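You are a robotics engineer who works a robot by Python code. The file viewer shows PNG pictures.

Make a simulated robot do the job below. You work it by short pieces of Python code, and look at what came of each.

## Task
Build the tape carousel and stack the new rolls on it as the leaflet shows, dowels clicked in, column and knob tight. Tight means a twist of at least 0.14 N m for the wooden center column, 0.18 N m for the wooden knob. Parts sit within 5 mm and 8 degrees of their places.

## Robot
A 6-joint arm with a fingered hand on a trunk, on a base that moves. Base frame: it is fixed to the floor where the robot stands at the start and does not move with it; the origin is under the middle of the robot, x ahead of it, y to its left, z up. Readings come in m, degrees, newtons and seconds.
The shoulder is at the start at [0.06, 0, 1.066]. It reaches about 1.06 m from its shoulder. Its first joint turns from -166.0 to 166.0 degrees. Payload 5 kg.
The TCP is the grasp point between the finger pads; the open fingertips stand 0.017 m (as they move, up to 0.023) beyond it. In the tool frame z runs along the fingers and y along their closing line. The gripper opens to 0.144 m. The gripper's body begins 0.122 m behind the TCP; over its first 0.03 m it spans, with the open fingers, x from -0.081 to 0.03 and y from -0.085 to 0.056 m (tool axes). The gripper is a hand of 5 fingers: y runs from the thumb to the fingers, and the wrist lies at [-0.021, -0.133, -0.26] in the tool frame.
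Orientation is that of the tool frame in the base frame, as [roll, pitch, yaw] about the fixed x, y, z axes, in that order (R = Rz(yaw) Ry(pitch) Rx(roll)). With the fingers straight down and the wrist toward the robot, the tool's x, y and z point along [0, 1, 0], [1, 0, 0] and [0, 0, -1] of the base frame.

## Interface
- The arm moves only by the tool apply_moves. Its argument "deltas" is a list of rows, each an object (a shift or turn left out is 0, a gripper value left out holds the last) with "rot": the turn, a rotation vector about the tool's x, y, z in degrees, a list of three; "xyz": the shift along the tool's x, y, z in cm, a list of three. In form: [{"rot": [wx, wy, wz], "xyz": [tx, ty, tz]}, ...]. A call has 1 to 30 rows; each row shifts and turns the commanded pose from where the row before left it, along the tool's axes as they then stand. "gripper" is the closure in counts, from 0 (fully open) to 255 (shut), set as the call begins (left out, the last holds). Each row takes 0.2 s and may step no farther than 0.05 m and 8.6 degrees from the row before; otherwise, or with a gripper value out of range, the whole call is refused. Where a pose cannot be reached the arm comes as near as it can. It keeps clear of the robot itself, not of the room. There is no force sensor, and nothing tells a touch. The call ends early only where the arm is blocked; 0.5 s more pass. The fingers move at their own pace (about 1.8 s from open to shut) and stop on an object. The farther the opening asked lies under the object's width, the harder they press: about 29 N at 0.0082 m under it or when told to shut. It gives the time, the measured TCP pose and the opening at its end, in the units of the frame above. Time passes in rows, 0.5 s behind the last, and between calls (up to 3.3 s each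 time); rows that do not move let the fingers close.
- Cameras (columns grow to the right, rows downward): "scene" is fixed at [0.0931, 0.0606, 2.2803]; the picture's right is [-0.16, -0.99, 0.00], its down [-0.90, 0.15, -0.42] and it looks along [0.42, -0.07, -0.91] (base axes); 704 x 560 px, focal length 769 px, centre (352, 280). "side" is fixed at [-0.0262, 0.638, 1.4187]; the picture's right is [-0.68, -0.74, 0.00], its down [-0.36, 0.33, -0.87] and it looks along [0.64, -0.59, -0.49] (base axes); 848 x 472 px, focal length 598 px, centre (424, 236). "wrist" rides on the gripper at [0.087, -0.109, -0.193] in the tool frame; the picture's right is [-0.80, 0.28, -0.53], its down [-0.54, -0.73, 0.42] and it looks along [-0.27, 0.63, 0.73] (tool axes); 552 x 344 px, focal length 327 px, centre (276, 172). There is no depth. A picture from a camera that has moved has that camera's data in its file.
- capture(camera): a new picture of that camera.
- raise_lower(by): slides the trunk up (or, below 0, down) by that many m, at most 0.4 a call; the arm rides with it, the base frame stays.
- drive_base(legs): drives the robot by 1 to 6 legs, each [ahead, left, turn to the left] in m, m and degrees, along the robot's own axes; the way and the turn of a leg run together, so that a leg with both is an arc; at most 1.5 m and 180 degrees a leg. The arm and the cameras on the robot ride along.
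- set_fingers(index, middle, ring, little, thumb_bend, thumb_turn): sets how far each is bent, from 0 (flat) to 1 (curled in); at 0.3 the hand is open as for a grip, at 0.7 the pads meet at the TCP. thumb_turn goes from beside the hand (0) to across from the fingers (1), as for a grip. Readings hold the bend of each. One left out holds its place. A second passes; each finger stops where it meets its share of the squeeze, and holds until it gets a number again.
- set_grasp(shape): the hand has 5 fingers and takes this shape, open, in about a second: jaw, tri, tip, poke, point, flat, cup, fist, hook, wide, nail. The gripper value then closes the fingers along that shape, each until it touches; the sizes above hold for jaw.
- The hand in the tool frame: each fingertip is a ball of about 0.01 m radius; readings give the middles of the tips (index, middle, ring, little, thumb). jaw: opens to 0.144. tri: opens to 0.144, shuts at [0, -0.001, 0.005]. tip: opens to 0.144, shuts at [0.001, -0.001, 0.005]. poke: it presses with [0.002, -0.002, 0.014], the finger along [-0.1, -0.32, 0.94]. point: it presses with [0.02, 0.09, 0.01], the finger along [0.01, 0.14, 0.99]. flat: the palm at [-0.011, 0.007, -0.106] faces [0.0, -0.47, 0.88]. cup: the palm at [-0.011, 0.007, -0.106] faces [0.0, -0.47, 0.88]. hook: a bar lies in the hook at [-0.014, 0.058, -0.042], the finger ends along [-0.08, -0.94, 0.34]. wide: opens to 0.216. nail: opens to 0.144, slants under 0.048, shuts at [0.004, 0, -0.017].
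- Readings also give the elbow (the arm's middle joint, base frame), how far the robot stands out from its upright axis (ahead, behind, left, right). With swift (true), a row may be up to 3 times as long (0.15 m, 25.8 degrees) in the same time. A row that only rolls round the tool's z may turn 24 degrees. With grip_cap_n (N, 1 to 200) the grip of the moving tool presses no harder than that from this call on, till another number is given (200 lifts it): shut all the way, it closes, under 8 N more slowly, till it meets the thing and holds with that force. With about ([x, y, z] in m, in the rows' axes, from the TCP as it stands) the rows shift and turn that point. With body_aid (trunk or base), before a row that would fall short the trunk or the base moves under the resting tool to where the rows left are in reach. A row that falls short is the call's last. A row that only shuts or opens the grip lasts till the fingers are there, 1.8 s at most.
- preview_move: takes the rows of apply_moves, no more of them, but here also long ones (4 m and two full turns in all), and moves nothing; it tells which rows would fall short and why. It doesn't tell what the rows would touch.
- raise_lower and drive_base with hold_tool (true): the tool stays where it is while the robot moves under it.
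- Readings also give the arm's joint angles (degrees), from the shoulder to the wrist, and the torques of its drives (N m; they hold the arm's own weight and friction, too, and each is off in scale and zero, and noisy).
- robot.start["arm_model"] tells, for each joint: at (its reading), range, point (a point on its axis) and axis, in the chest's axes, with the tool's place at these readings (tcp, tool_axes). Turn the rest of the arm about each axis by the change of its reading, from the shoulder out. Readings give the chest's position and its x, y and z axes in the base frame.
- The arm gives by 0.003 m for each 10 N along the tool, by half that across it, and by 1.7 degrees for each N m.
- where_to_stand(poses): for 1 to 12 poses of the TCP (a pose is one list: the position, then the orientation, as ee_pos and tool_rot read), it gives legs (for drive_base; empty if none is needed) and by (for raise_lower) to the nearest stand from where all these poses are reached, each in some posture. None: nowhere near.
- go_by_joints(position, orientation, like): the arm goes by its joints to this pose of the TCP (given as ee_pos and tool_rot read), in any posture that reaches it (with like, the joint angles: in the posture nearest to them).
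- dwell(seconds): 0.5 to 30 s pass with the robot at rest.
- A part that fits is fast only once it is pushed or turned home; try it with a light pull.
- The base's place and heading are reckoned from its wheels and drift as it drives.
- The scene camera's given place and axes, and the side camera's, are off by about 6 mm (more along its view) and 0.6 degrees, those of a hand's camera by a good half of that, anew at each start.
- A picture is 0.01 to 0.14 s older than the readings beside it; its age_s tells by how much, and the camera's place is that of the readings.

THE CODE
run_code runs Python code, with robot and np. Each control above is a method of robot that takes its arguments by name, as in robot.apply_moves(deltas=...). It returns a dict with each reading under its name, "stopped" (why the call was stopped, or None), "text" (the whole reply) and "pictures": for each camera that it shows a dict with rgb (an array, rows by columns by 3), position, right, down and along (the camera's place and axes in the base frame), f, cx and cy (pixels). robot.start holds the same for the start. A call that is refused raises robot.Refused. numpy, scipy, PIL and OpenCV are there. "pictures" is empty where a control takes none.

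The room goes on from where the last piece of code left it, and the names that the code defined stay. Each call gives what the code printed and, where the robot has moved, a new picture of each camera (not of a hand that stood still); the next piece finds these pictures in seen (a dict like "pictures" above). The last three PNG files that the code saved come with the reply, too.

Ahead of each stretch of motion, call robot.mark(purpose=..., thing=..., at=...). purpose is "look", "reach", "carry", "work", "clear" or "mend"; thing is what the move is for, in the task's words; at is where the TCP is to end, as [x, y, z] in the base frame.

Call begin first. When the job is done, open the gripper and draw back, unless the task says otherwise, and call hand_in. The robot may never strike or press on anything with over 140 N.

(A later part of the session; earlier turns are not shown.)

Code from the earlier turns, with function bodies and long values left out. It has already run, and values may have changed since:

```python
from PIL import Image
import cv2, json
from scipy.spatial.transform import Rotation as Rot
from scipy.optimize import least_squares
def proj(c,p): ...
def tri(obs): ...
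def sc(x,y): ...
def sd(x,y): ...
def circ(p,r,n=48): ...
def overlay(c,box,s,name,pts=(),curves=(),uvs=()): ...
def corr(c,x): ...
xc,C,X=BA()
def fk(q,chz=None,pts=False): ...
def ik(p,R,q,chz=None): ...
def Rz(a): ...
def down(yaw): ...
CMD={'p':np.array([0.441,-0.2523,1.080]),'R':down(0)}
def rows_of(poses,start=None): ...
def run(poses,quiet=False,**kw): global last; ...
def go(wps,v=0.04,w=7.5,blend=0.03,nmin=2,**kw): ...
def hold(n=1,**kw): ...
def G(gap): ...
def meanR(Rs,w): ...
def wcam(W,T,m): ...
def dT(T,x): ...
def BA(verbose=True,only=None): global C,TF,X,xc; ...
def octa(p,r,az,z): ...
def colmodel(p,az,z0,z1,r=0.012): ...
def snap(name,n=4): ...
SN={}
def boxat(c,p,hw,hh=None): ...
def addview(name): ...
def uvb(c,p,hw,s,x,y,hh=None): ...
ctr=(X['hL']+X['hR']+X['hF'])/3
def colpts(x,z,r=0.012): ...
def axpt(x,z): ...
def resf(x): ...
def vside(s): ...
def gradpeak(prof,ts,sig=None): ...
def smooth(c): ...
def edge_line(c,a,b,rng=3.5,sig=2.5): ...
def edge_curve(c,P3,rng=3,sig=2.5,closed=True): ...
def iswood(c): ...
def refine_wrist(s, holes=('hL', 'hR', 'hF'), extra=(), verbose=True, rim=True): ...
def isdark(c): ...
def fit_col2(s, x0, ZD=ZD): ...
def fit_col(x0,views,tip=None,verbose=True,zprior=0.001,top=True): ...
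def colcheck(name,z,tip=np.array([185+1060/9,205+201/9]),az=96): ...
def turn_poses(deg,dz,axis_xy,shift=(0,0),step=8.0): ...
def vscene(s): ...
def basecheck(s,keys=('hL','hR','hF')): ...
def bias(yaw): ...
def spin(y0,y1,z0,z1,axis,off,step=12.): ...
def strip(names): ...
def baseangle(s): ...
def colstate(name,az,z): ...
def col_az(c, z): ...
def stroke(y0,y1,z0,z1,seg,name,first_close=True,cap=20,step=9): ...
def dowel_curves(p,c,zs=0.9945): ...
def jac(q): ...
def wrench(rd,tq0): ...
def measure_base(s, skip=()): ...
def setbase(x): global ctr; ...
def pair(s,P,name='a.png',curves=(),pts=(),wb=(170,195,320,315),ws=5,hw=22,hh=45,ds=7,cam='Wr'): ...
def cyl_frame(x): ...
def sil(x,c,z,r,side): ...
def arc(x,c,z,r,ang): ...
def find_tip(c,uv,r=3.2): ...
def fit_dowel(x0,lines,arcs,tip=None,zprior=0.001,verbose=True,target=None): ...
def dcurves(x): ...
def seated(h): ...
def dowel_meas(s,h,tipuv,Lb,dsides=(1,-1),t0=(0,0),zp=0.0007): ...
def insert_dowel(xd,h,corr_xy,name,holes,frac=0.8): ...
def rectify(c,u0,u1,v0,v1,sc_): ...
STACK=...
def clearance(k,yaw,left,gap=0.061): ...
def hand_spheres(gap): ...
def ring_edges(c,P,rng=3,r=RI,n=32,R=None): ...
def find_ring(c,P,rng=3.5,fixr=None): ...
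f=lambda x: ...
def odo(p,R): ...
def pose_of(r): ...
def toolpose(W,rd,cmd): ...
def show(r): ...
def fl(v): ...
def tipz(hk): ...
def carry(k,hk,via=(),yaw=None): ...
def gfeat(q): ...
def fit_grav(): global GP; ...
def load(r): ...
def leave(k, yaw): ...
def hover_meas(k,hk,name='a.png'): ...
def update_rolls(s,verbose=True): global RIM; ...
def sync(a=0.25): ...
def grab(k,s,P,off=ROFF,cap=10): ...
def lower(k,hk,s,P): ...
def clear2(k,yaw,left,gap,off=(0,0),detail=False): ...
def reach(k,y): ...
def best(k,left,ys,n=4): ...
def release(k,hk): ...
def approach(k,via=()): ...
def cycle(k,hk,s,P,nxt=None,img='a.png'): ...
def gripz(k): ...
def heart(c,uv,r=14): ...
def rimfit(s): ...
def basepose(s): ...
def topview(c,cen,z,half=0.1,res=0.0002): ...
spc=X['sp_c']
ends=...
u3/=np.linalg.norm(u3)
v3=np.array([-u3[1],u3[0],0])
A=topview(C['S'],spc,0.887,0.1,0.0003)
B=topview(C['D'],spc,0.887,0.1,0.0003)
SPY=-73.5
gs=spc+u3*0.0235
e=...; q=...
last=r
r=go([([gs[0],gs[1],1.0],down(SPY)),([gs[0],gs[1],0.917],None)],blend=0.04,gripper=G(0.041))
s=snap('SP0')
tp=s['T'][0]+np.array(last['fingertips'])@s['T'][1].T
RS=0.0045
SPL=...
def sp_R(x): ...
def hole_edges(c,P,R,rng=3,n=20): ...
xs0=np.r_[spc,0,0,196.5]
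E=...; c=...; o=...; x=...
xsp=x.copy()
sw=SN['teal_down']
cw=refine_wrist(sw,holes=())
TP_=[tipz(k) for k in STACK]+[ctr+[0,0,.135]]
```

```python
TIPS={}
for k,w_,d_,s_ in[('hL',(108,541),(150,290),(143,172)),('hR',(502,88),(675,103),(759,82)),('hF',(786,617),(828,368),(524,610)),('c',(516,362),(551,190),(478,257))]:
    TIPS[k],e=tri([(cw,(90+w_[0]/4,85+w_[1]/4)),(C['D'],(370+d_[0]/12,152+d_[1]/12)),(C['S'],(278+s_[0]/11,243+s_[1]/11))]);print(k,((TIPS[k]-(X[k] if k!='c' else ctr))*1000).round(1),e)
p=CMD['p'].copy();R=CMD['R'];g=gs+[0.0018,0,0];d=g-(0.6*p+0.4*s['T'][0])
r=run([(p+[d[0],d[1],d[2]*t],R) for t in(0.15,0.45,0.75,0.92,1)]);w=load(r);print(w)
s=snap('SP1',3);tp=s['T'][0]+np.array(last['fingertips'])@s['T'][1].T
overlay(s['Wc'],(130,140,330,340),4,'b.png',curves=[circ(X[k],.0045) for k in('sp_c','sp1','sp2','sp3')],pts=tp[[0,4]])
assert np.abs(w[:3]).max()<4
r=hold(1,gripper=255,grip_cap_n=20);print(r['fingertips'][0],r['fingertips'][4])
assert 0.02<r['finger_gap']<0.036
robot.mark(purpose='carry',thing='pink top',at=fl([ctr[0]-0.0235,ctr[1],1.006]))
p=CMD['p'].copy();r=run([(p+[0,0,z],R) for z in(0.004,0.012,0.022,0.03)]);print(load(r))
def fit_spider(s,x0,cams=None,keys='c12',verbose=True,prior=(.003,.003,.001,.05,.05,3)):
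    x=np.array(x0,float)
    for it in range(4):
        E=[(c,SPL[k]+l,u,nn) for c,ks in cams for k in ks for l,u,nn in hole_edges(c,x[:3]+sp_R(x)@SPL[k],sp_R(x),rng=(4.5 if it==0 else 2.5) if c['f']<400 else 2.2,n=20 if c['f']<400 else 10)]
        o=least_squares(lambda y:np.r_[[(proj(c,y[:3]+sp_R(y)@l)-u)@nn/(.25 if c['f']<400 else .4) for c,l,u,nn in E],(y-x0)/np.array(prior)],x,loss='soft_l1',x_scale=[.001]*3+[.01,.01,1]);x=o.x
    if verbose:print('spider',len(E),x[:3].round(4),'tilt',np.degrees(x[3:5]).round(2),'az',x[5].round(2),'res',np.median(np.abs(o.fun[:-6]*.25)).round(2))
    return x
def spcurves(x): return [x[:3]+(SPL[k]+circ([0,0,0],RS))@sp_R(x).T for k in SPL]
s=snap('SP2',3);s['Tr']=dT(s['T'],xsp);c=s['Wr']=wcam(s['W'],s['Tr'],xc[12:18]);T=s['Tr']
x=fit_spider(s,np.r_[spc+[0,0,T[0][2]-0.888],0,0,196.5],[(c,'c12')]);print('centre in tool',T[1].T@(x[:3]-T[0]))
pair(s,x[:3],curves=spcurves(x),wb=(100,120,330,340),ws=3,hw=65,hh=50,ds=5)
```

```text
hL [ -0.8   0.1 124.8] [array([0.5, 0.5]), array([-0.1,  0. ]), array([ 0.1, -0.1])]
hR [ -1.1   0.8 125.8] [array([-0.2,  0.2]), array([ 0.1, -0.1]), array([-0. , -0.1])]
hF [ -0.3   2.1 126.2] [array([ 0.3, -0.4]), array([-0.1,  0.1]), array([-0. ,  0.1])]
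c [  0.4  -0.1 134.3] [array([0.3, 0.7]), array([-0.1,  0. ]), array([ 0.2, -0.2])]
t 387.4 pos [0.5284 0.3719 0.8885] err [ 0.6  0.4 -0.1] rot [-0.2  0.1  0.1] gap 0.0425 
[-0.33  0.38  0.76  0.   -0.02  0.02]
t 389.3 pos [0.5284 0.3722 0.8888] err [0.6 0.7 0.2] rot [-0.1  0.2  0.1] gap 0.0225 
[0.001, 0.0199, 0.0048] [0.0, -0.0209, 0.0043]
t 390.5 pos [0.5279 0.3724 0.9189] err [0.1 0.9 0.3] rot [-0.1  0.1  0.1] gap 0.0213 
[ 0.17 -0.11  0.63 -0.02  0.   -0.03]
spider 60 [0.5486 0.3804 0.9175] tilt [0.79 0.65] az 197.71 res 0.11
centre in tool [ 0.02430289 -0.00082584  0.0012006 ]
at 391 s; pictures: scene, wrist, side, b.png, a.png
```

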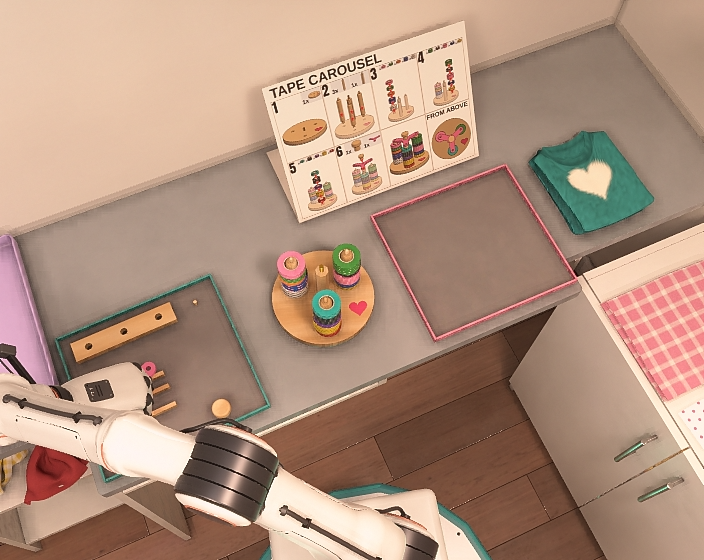

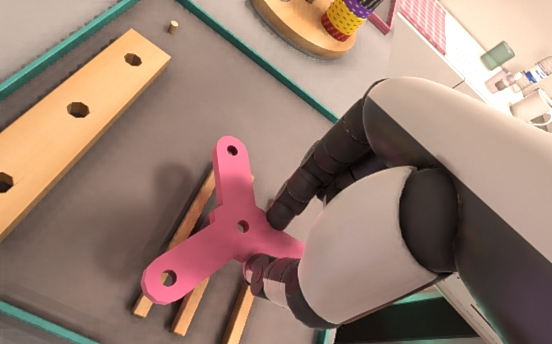

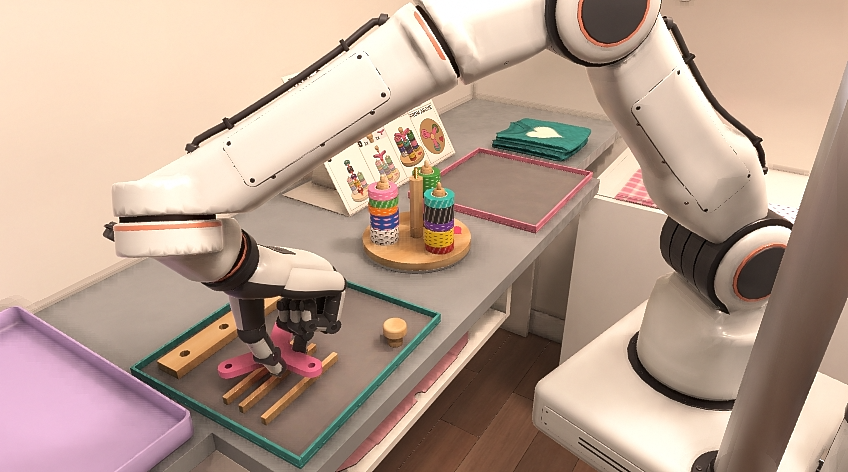

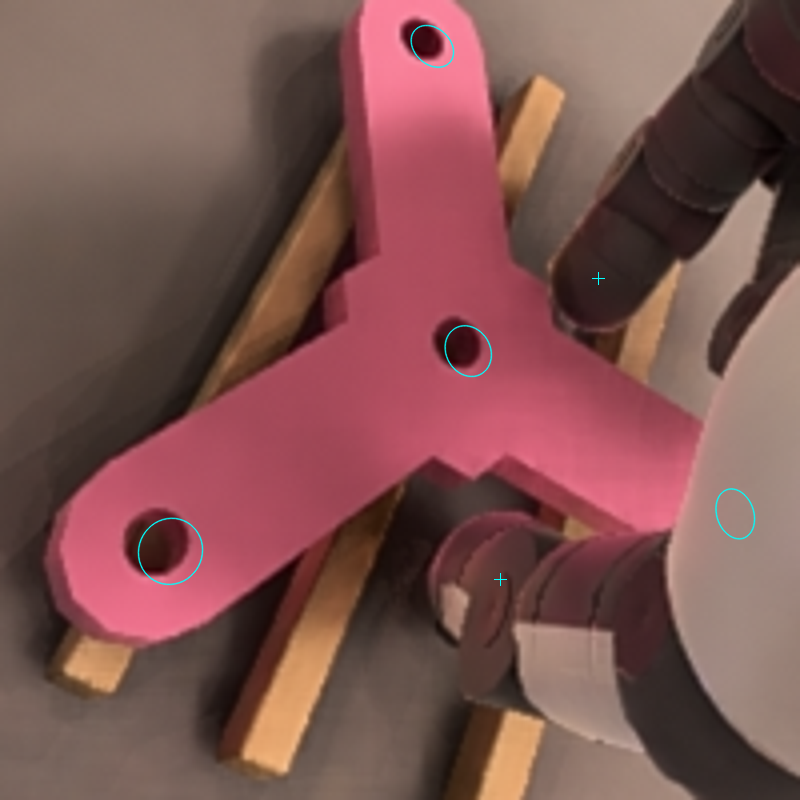

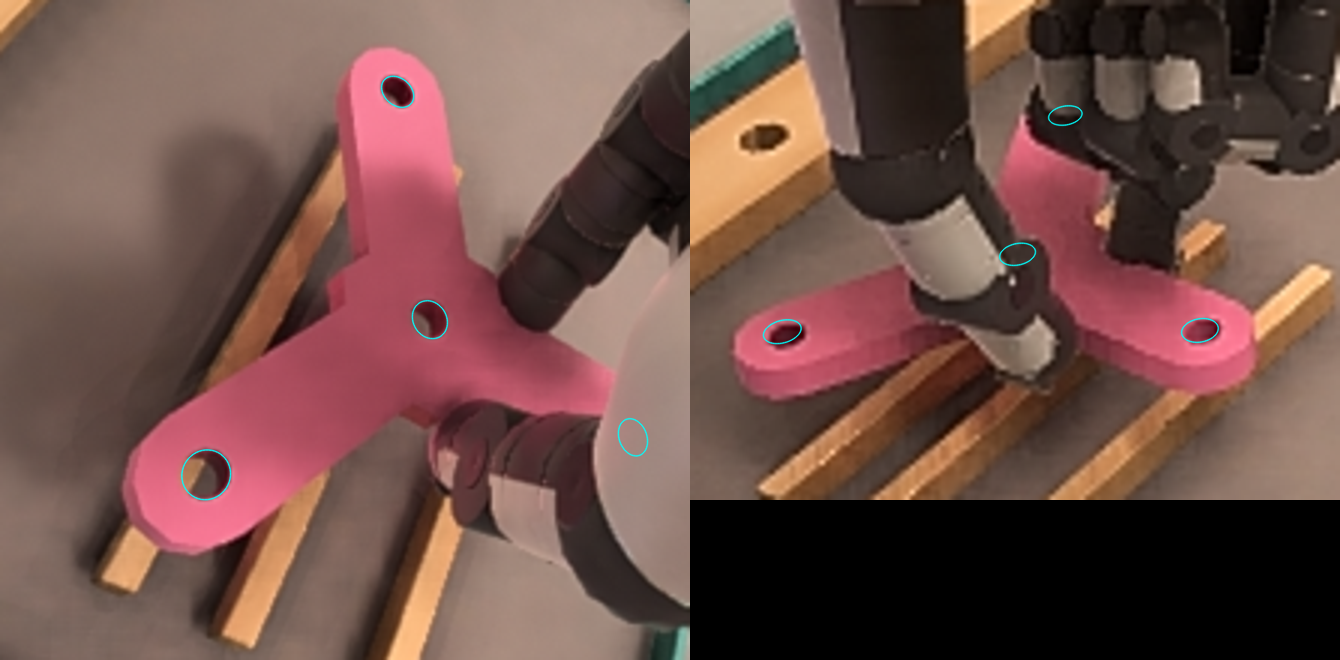

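```python
import inspect
s=snap('sp_hold2',2)
Image.fromarray(np.clip(s['D']['rgb'],0,255).astype(np.uint8)).resize((1696,944),Image.LANCZOS).save('side.png')
Image.fromarray(np.clip(s['W']['rgb'],0,255).astype(np.uint8)).resize((1104,688),Image.LANCZOS).save('wr.png')
Image.fromarray(np.clip(s['S']['rgb'],0,255).astype(np.uint8)).resize((1408,1120),Image.LANCZOS).save('sc.png')
print(SPL, RS, last['joint angles'])
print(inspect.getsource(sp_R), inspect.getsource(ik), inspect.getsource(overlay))
```

```text
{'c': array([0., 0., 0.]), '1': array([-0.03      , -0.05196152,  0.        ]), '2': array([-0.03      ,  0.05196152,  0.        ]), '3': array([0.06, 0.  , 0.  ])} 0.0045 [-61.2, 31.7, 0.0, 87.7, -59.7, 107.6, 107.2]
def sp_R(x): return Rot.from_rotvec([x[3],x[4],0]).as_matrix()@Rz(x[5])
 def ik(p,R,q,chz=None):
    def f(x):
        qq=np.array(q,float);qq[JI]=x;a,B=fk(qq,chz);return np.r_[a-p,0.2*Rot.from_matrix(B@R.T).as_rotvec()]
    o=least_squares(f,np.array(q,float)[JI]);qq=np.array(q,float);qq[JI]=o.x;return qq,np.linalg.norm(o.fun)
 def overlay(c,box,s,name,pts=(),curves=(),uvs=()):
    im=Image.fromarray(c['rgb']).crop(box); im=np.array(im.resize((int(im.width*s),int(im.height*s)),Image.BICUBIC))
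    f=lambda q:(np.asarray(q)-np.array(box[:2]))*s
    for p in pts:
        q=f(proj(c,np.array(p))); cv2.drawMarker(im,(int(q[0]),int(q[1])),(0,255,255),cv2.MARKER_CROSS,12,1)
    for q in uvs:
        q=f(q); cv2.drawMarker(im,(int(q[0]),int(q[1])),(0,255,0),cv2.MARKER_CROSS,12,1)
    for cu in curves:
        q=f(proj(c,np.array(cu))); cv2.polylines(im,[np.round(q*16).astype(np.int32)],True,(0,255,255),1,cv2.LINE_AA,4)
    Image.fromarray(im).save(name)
at 391 s; pictures: side.png, wr.png, sc.png
```

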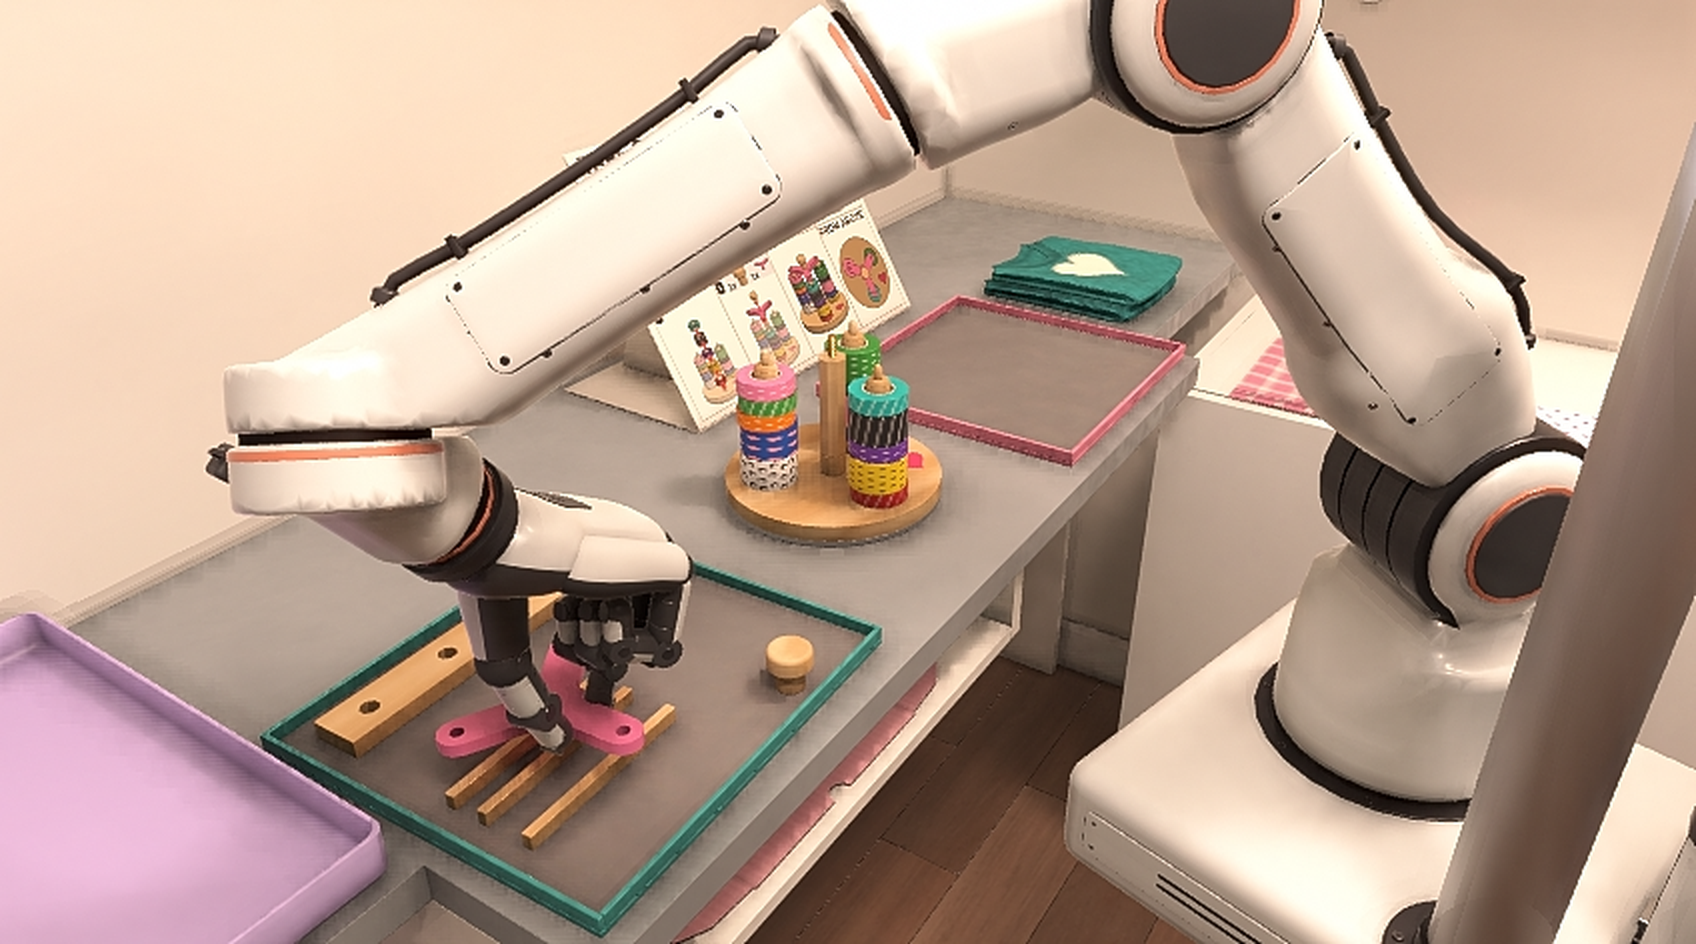

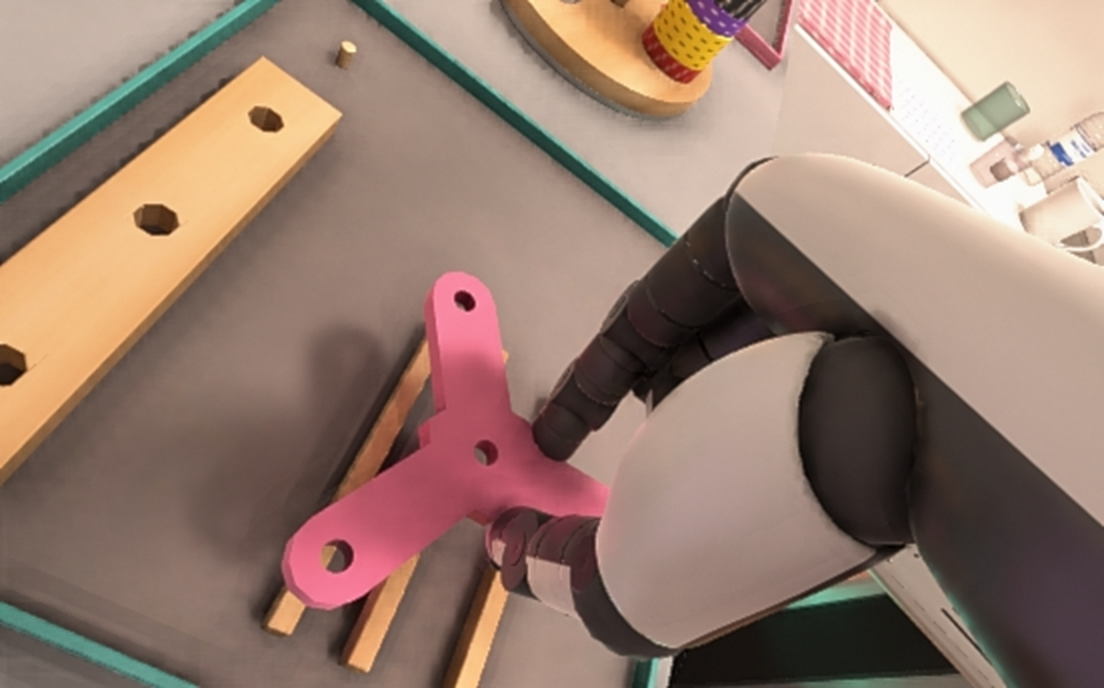

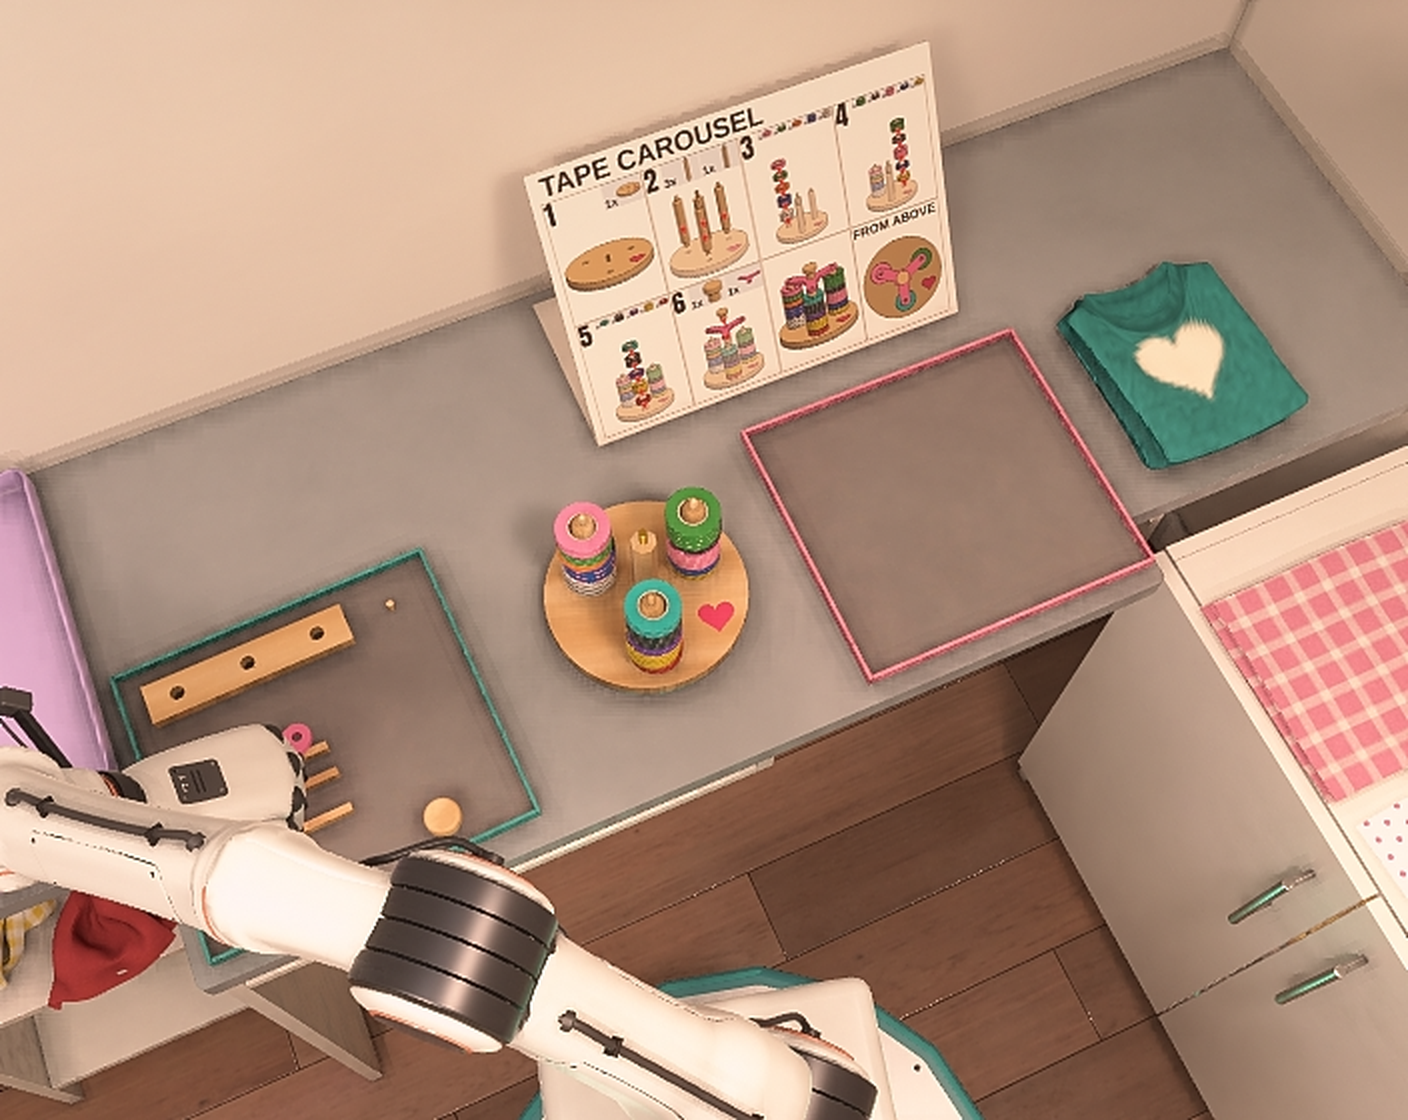

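```python
OFFS=np.array([0.0243,-0.0008,0.0012])
Rt=down(-91.7)
tc=np.array([0.6999,0.0001,1.016+0.0085+0.004])
pt=tc-Rt@OFFS+np.array([0.0008,0,0])
print(pt)
robot.mark(purpose='carry',thing='pink top',at=[float(pt[0]),float(pt[1]),1.006])
r=go([((0.535,0.355,1.0),down(-75)),((0.60,0.20,1.06),down(-83)),((pt[0],pt[1],1.055),Rt),(pt,Rt)],v=0.035,w=5,blend=0.025)
s=snap('sp_hover',4)
refine_wrist(s,holes=())
x0=np.r_[s['Tr'][0]+s['Tr'][1]@OFFS,x[3],x[4],179.5]
xs=fit_spider(s,x0,[(s['Wr'],'c12')])
print('in tool',s['Tr'][1].T@(xs[:3]-s['Tr'][0]))
pair(s,np.array([0.7,0,1.01]),'a.png',curves=spcurves(xs),pts=list(TIPS.values()),wb=(110,110,330,330),ws=4,hw=45,hh=45,ds=8)
```

```text
[0.67638696 0.00002124 1.0297    ]
t 394.1 pos [0.6774 0.0011 1.0305] err [1.  1.1 0.8] rot [ 0.  -0.  -0.1] gap 0.0217 
refine 18 [-0.55 -0.11  0.79] [-0.01  0.03 -0.  ] med res 0.08 tool [0.6764 0.0008 1.0304]
spider 60 [ 0.7014 -0.      1.0287] tilt [0.87 0.74] az 177.31 res 0.18
in tool [0.02505744 0.00004555 0.00167988]
at 394 s; pictures: scene, wrist, side, a.png
```

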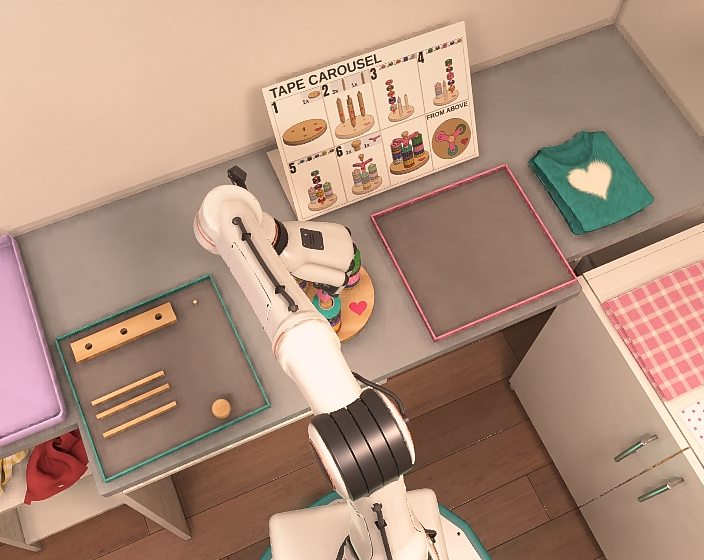

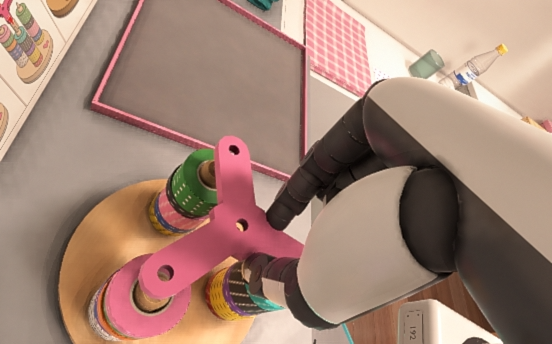

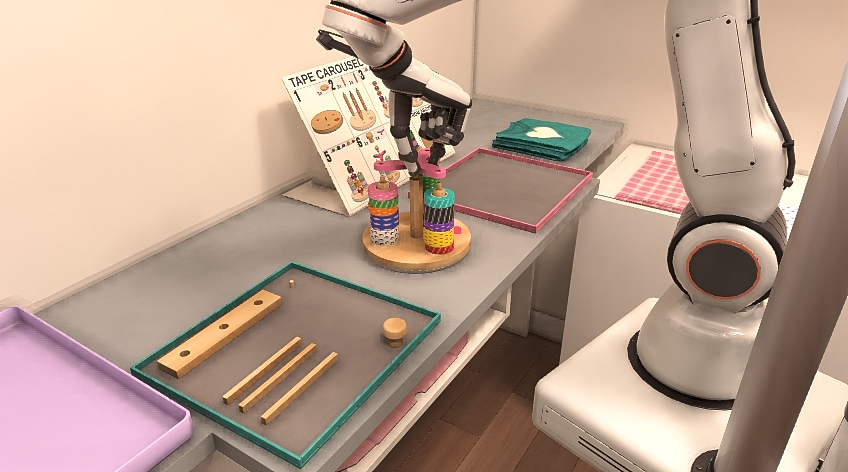

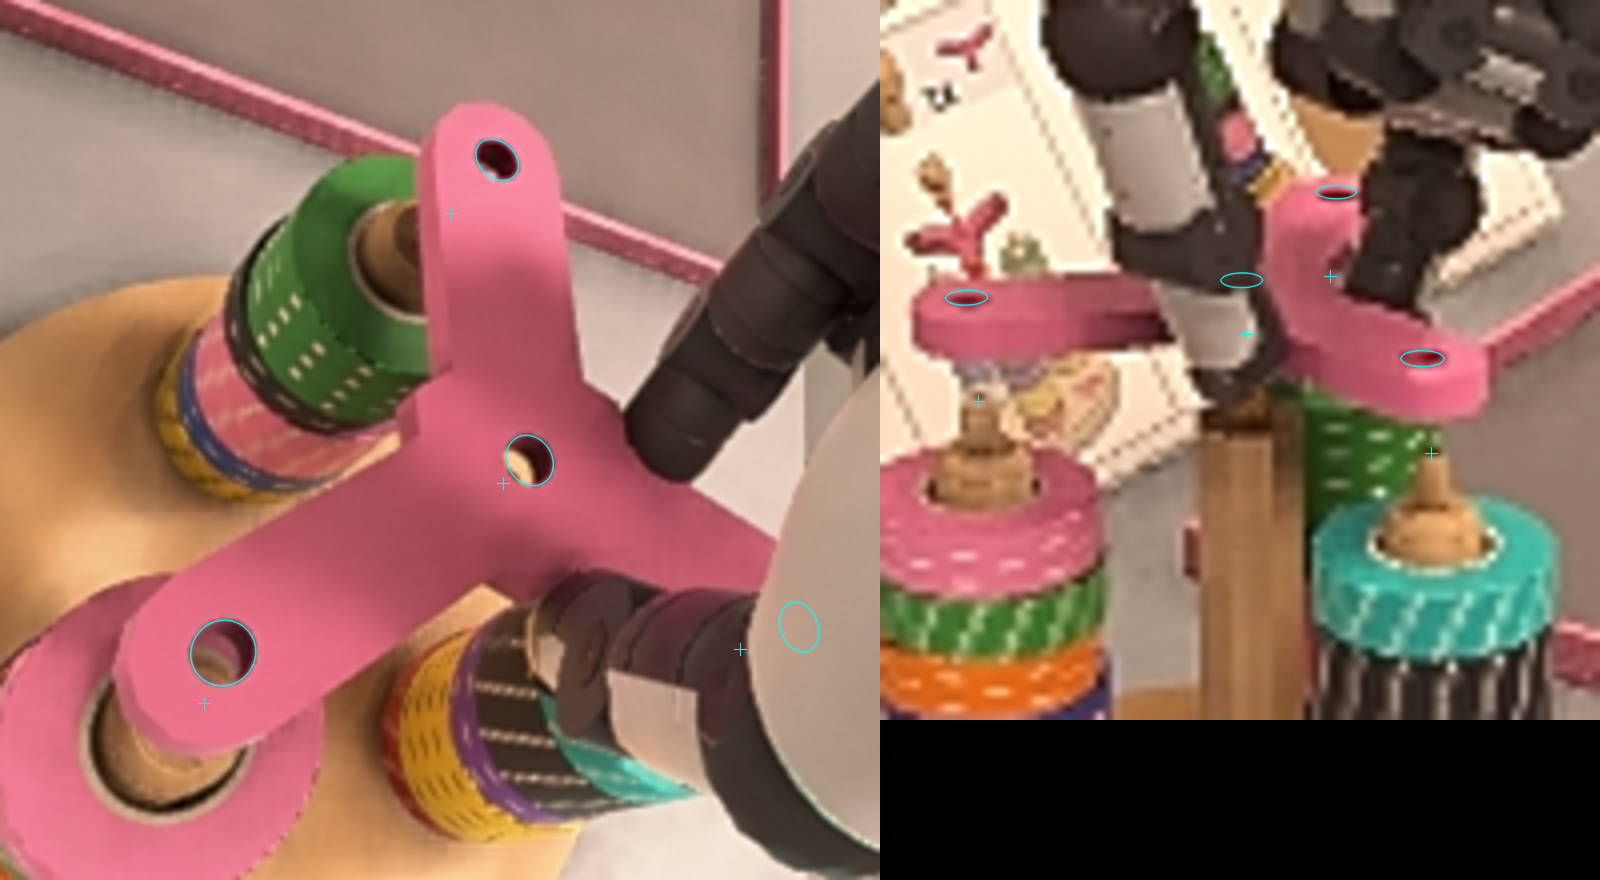

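```python
xs2=fit_spider(s,xs,[(s['Wr'],'c12'),(vside(s),'123')])
xs3=fit_spider(s,xs,[(s['Wc'],'c12'),(vside(s),'123')])
def rel(xq):
    H={k:xq[:3]+sp_R(xq)@SPL[k] for k in SPL}
    for k,t in zip('c123',['c','hL','hR','hF']):
        t=min(TIPS,key=lambda t:np.linalg.norm(TIPS[t][:2]-H[k][:2]))
        print(k,t,np.round((H[k]-TIPS[t])*1000,1),end=' | ')
    print()
for q in (xs,xs2,xs3): rel(q)
print(load(last).round(2))
# side-view check of tips
overlay(vside(s),boxat(C['D'],np.array([0.7,0,1.01]),45,25),14,'a.png',pts=list(TIPS.values()),curves=spcurves(xs2))
```

```text
spider 63 [0.7015 0.0001 1.0289] tilt [0.99 0.86] az 177.3 res 0.18
spider 66 [0.702  0.0001 1.0279] tilt [0.88 0.63] az 177.31 res 0.18
c c [ 1.3  0.2 12.6] | 1 hL [ 4.9 -1.5 22.4] | 2 hR [ 0.3 -1.9 20. ] | 3 hF [ 2.   0.9 21.4] | 
c c [ 1.3  0.3 12.8] | 1 hL [ 5.  -1.5 22.6] | 2 hR [ 0.4 -1.8 20. ] | 3 hF [ 2.1  1.  21.8] | 
c c [ 1.8  0.3 11.8] | 1 hL [ 5.5 -1.4 21.7] | 2 hR [ 0.9 -1.8 19.2] | 3 hF [ 2.6  1.  20.5] | 
[ 0.16  0.02  0.57 -0.03 -0.04 -0.06]
at 394 s; pictures: a.png
```

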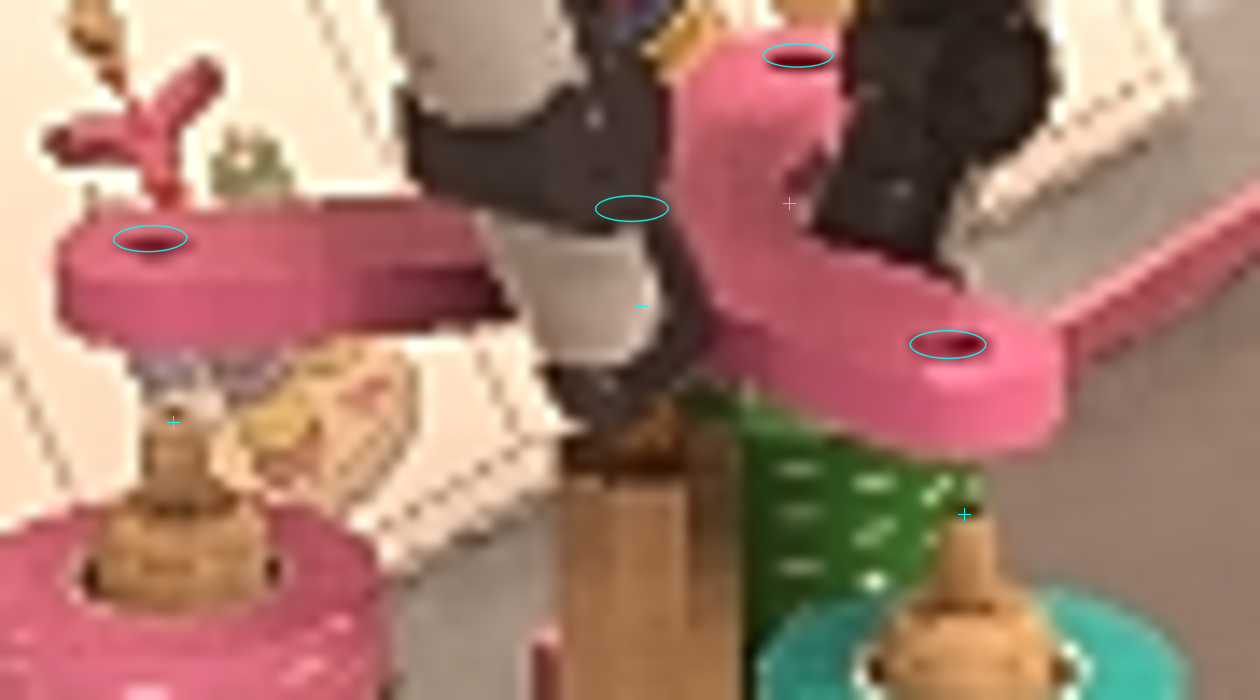

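```python
def adjust(P,dp,rv):
    # turn the commanded pose by rv (world) about the world point P and shift it
    Rr=Rot.from_rotvec(rv).as_matrix()
    return P+Rr@(CMD['p']-P)+dp,Rr@CMD['R']
Pc=CMD['p']+CMD['R']@np.array([0.025,0,0.0017])
p1,R1=adjust(Pc,np.array([-0.0018,0.0,-0.002]),np.radians([-0.7,-0.6,2.15]))
r=go([(p1,R1)],v=0.003,w=1.5)
s=snap('sp_hover2',4)
refine_wrist(s,holes=())
x0=np.r_[s['Tr'][0]+s['Tr'][1]@np.array([0.025,0,0.0017]),0.003,0.002,179.5]
xs=fit_spider(s,x0,[(s['Wr'],'c12'),(vside(s),'123')]);rel(xs)
xs3=fit_spider(s,x0,[(s['Wc'],'c12'),(vside(s),'123')]);rel(xs3)
print('in tool',s['Tr'][1].T@(xs[:3]-s['Tr'][0]))
pair(s,np.array([0.7,0,1.01]),'a.png',curves=spcurves(xs),pts=list(TIPS.values()),wb=(130,120,310,320),ws=4,hw=45,hh=30,ds=10)
```

```text
t 395.2 pos [ 0.6748 -0.0003  1.0271] err [ 0.2  0.6 -0.3] rot [-0.1 -0.2 -0.2] gap 0.0217 
refine 17 [-1.55  0.3  -0.4 ] [0.02 0.05 0.  ] med res 0.1 tool [ 0.6734 -0.0004  1.0268]
spider 70 [ 0.6982 -0.0006  1.0257] tilt [-0.26 -1.61] az 179.42 res 0.19
c c [-1.9 -0.4  9.6] | 1 hL [-0.2 -1.  19.7] | 2 hR [-1.  -1.5 19.2] | 3 hF [-1.3 -1.9 15.9] | 
spider 70 [ 0.6996 -0.0013  1.0254] tilt [-0.67 -1.68] az 179.46 res 0.16
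c c [-0.5 -1.1  9.3] | 1 hL [ 1.2 -1.6 19.1] | 2 hR [ 0.5 -2.2 19.3] | 3 hF [ 0.2 -2.6 15.6] | 
in tool [0.02478633 0.0003426  0.00146014]
at 395 s; pictures: scene, wrist, side, a.png
```

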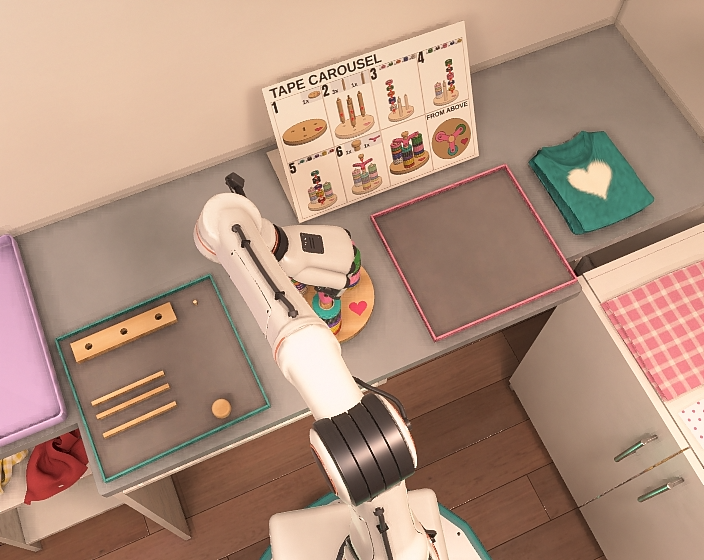

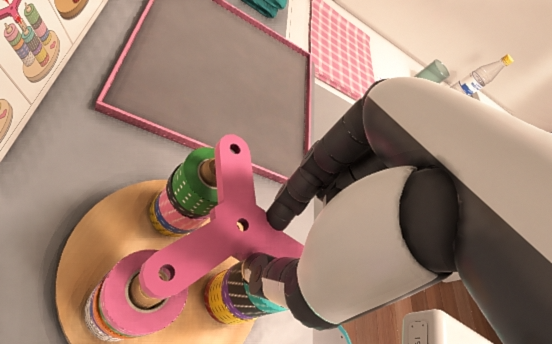

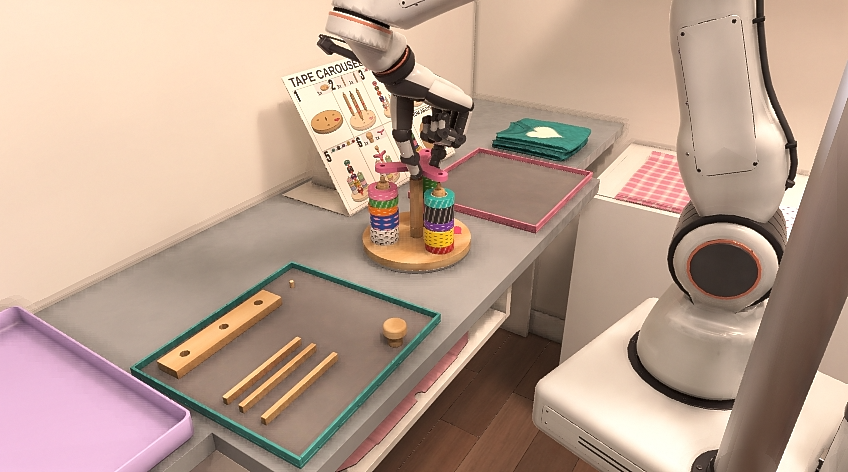

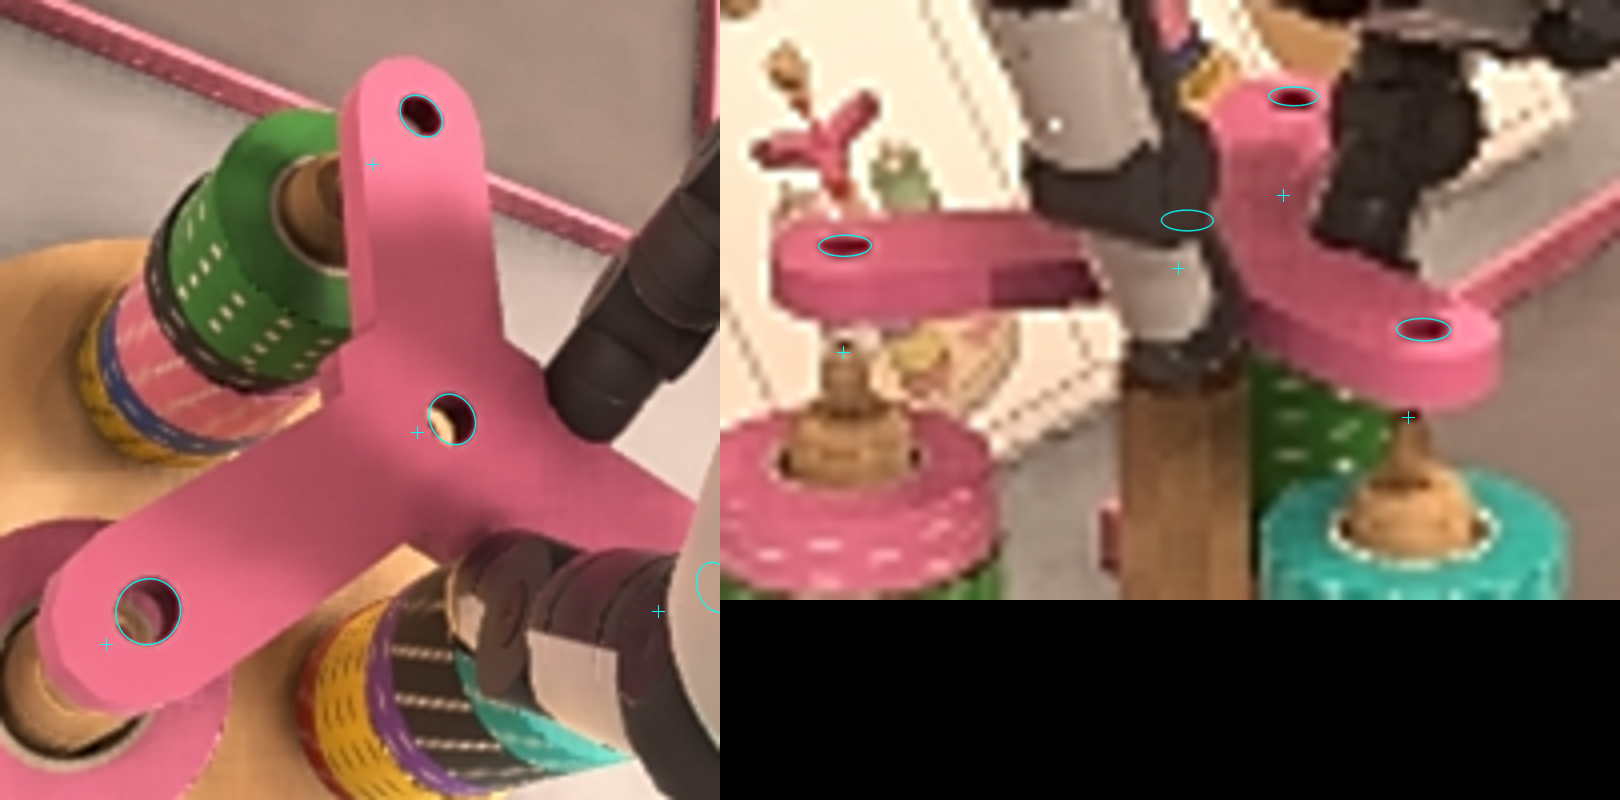

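```python
p0=CMD['p'].copy()
pa=p0+np.array([0.0014,0.0009,0.0006]);pb=pa+np.array([0,0,-0.0045])
r=run([(p0+np.array([0.0007,0.0004,0.0006]),CMD['R']),(pa,CMD['R']),(pa+[0,0,-0.001],CMD['R']),(pa+[0,0,-0.0025],CMD['R']),(pb,CMD['R'])])
s=snap('sp_low1',4)
refine_wrist(s,holes=())
x0=np.r_[s['Tr'][0]+s['Tr'][1]@np.array([0.025,0,0.0015]),-0.005,-0.028,179.5]
xs=fit_spider(s,x0,[(s['Wr'],'c12'),(vside(s),'123')]);rel(xs)
print('in tool',s['Tr'][1].T@(xs[:3]-s['Tr'][0]),load(last).round(2))
pair(s,np.array([0.7,0,1.01]),'a.png',curves=spcurves(xs),pts=list(TIPS.values()),wb=(130,120,310,320),ws=4,hw=45,hh=30,ds=10)
```

```text
t 396.4 pos [0.6772 0.     1.0228] err [ 1.2  0.  -0.7] rot [-0.1 -0.2 -0.1] gap 0.0217 
refine 17 [-0.92 -0.03  0.55] [-0.    0.04 -0.  ] med res 0.07 tool [0.6759 0.0004 1.023 ]
spider 68 [0.7003 0.0008 1.0211] tilt [-0.04  0.31] az 180.97 res 0.15
c c [0.2 1.  5. ] | 1 hL [ 0.5  1.2 14.3] | 2 hR [ 2.6  0.7 13.4] | 3 hF [ 0.8 -2.1 13.4] | 
in tool [ 0.02439295 -0.00025245  0.00226987] [ 0.25 -0.52 -0.2  -0.01 -0.01 -0.05]
at 396 s; pictures: scene, wrist, side, a.png
```

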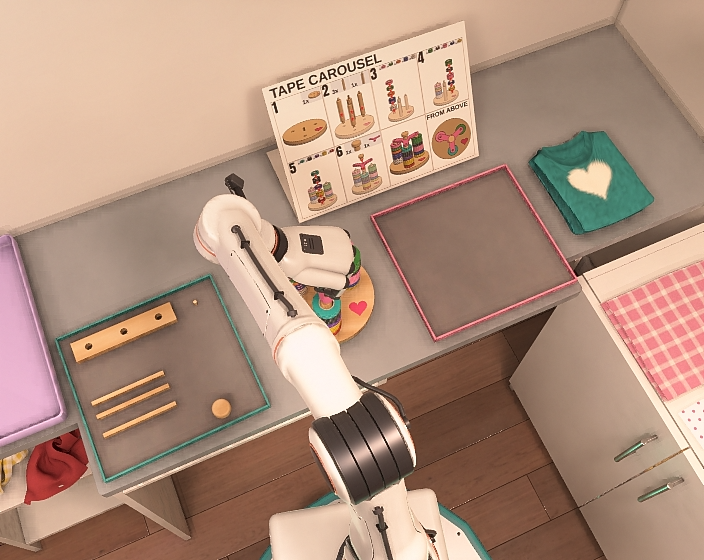

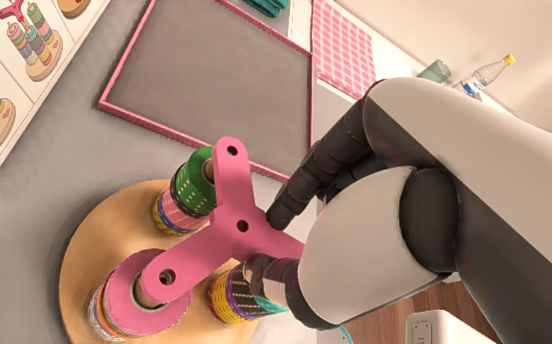

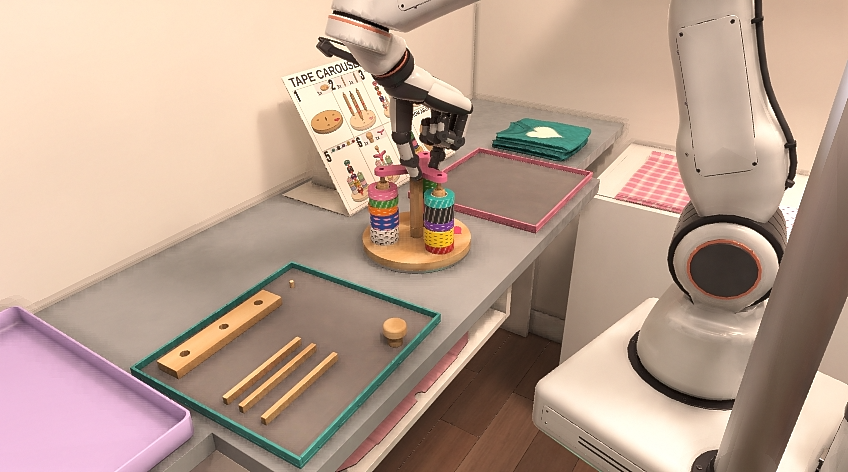

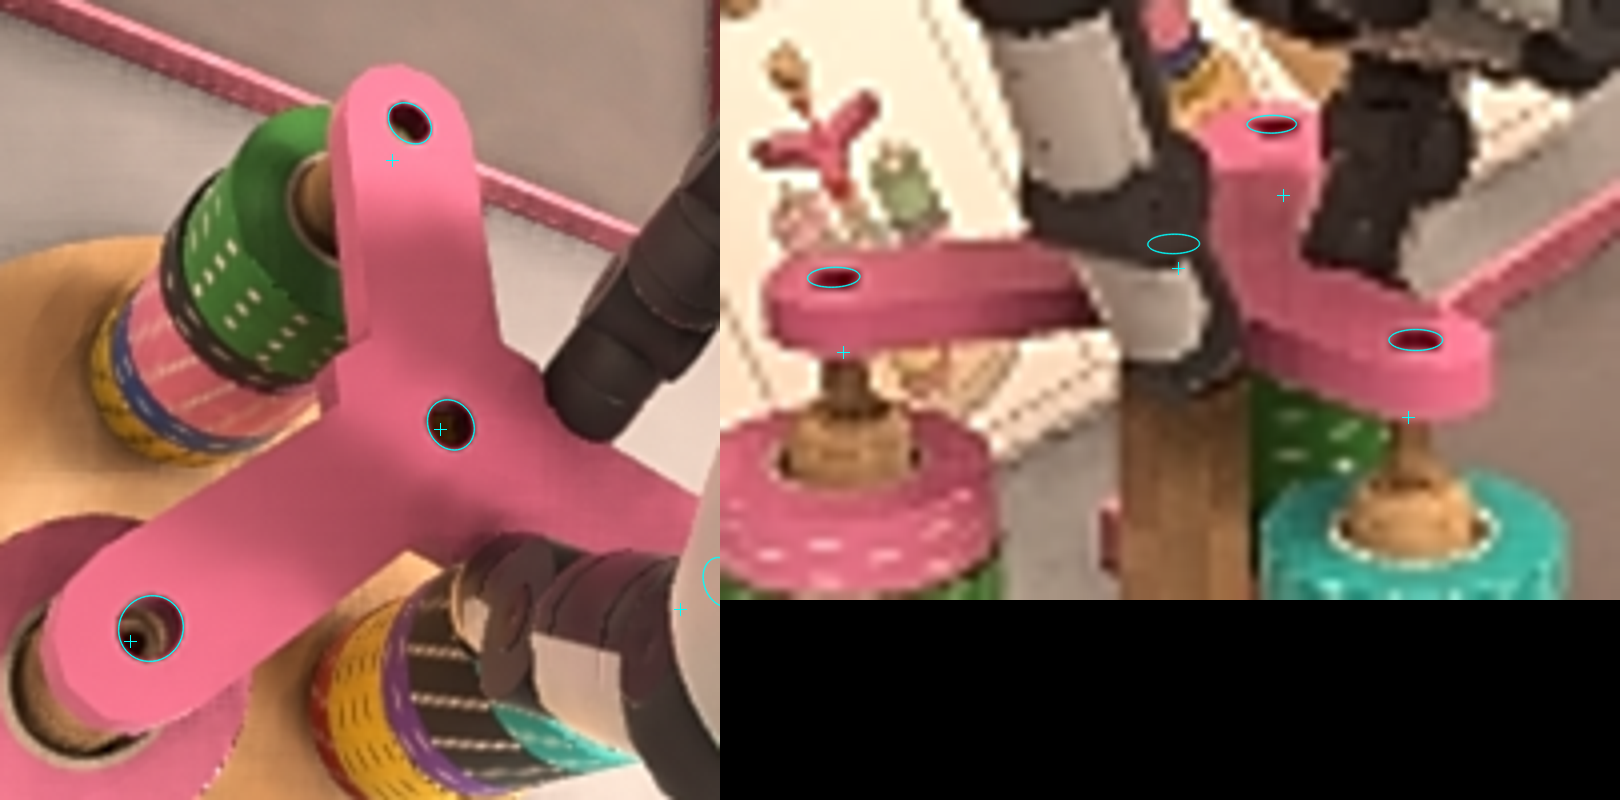

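```python
Pc=CMD['p']+CMD['R']@np.array([0.0245,0,0.002])
p1,R1=adjust(Pc,np.array([-0.0008,-0.0002,-0.002]),np.radians([0,0,-1.3]))
zend=p1[2]-0.0095
r=go([(p1,R1),(np.r_[p1[:2],zend],R1)],v=0.003,w=1.0,blend=0.001)
s=snap('sp_low2',4)
refine_wrist(s,holes=())
x0=np.r_[s['Tr'][0]+s['Tr'][1]@np.array([0.0245,0,0.002]),0,0,179.5]
xs=fit_spider(s,x0,[(s['Wr'],'c12'),(vside(s),'123')]);rel(xs)
print('in tool',s['Tr'][1].T@(xs[:3]-s['Tr'][0]),load(last).round(2))
pair(s,np.array([0.7,0,1.005]),'a.png',curves=spcurves(xs),pts=list(TIPS.values()),wb=(130,120,310,320),ws=4,hw=45,hh=30,ds=10)
```

```text
t 397.9 pos [0.6759 0.0003 1.012 ] err [ 0.7 -0.1 -0. ] rot [-0.2 -0.2  0.2] gap 0.0216 
refine 19 [-1.23  0.21  0.3 ] [0.01 0.03 0.  ] med res 0.11 tool [0.675  0.0008 1.0121]
spider 71 [0.6992 0.0002 1.0122] tilt [-0.23 -4.15] az 179.59 res 0.18
c c [-1.   0.5 -3.9] | 1 hL [ 0.5 -0.1  7.6] | 2 hR [ 0.1 -0.6  7. ] | 3 hF [-0.2 -1.2 -0.2] | 
in tool [0.02420933 0.00031929 0.00018798] [-1.17 -0.01 -1.71  0.01 -0.02 -0.04]
at 398 s; pictures: scene, wrist, side, a.png
```

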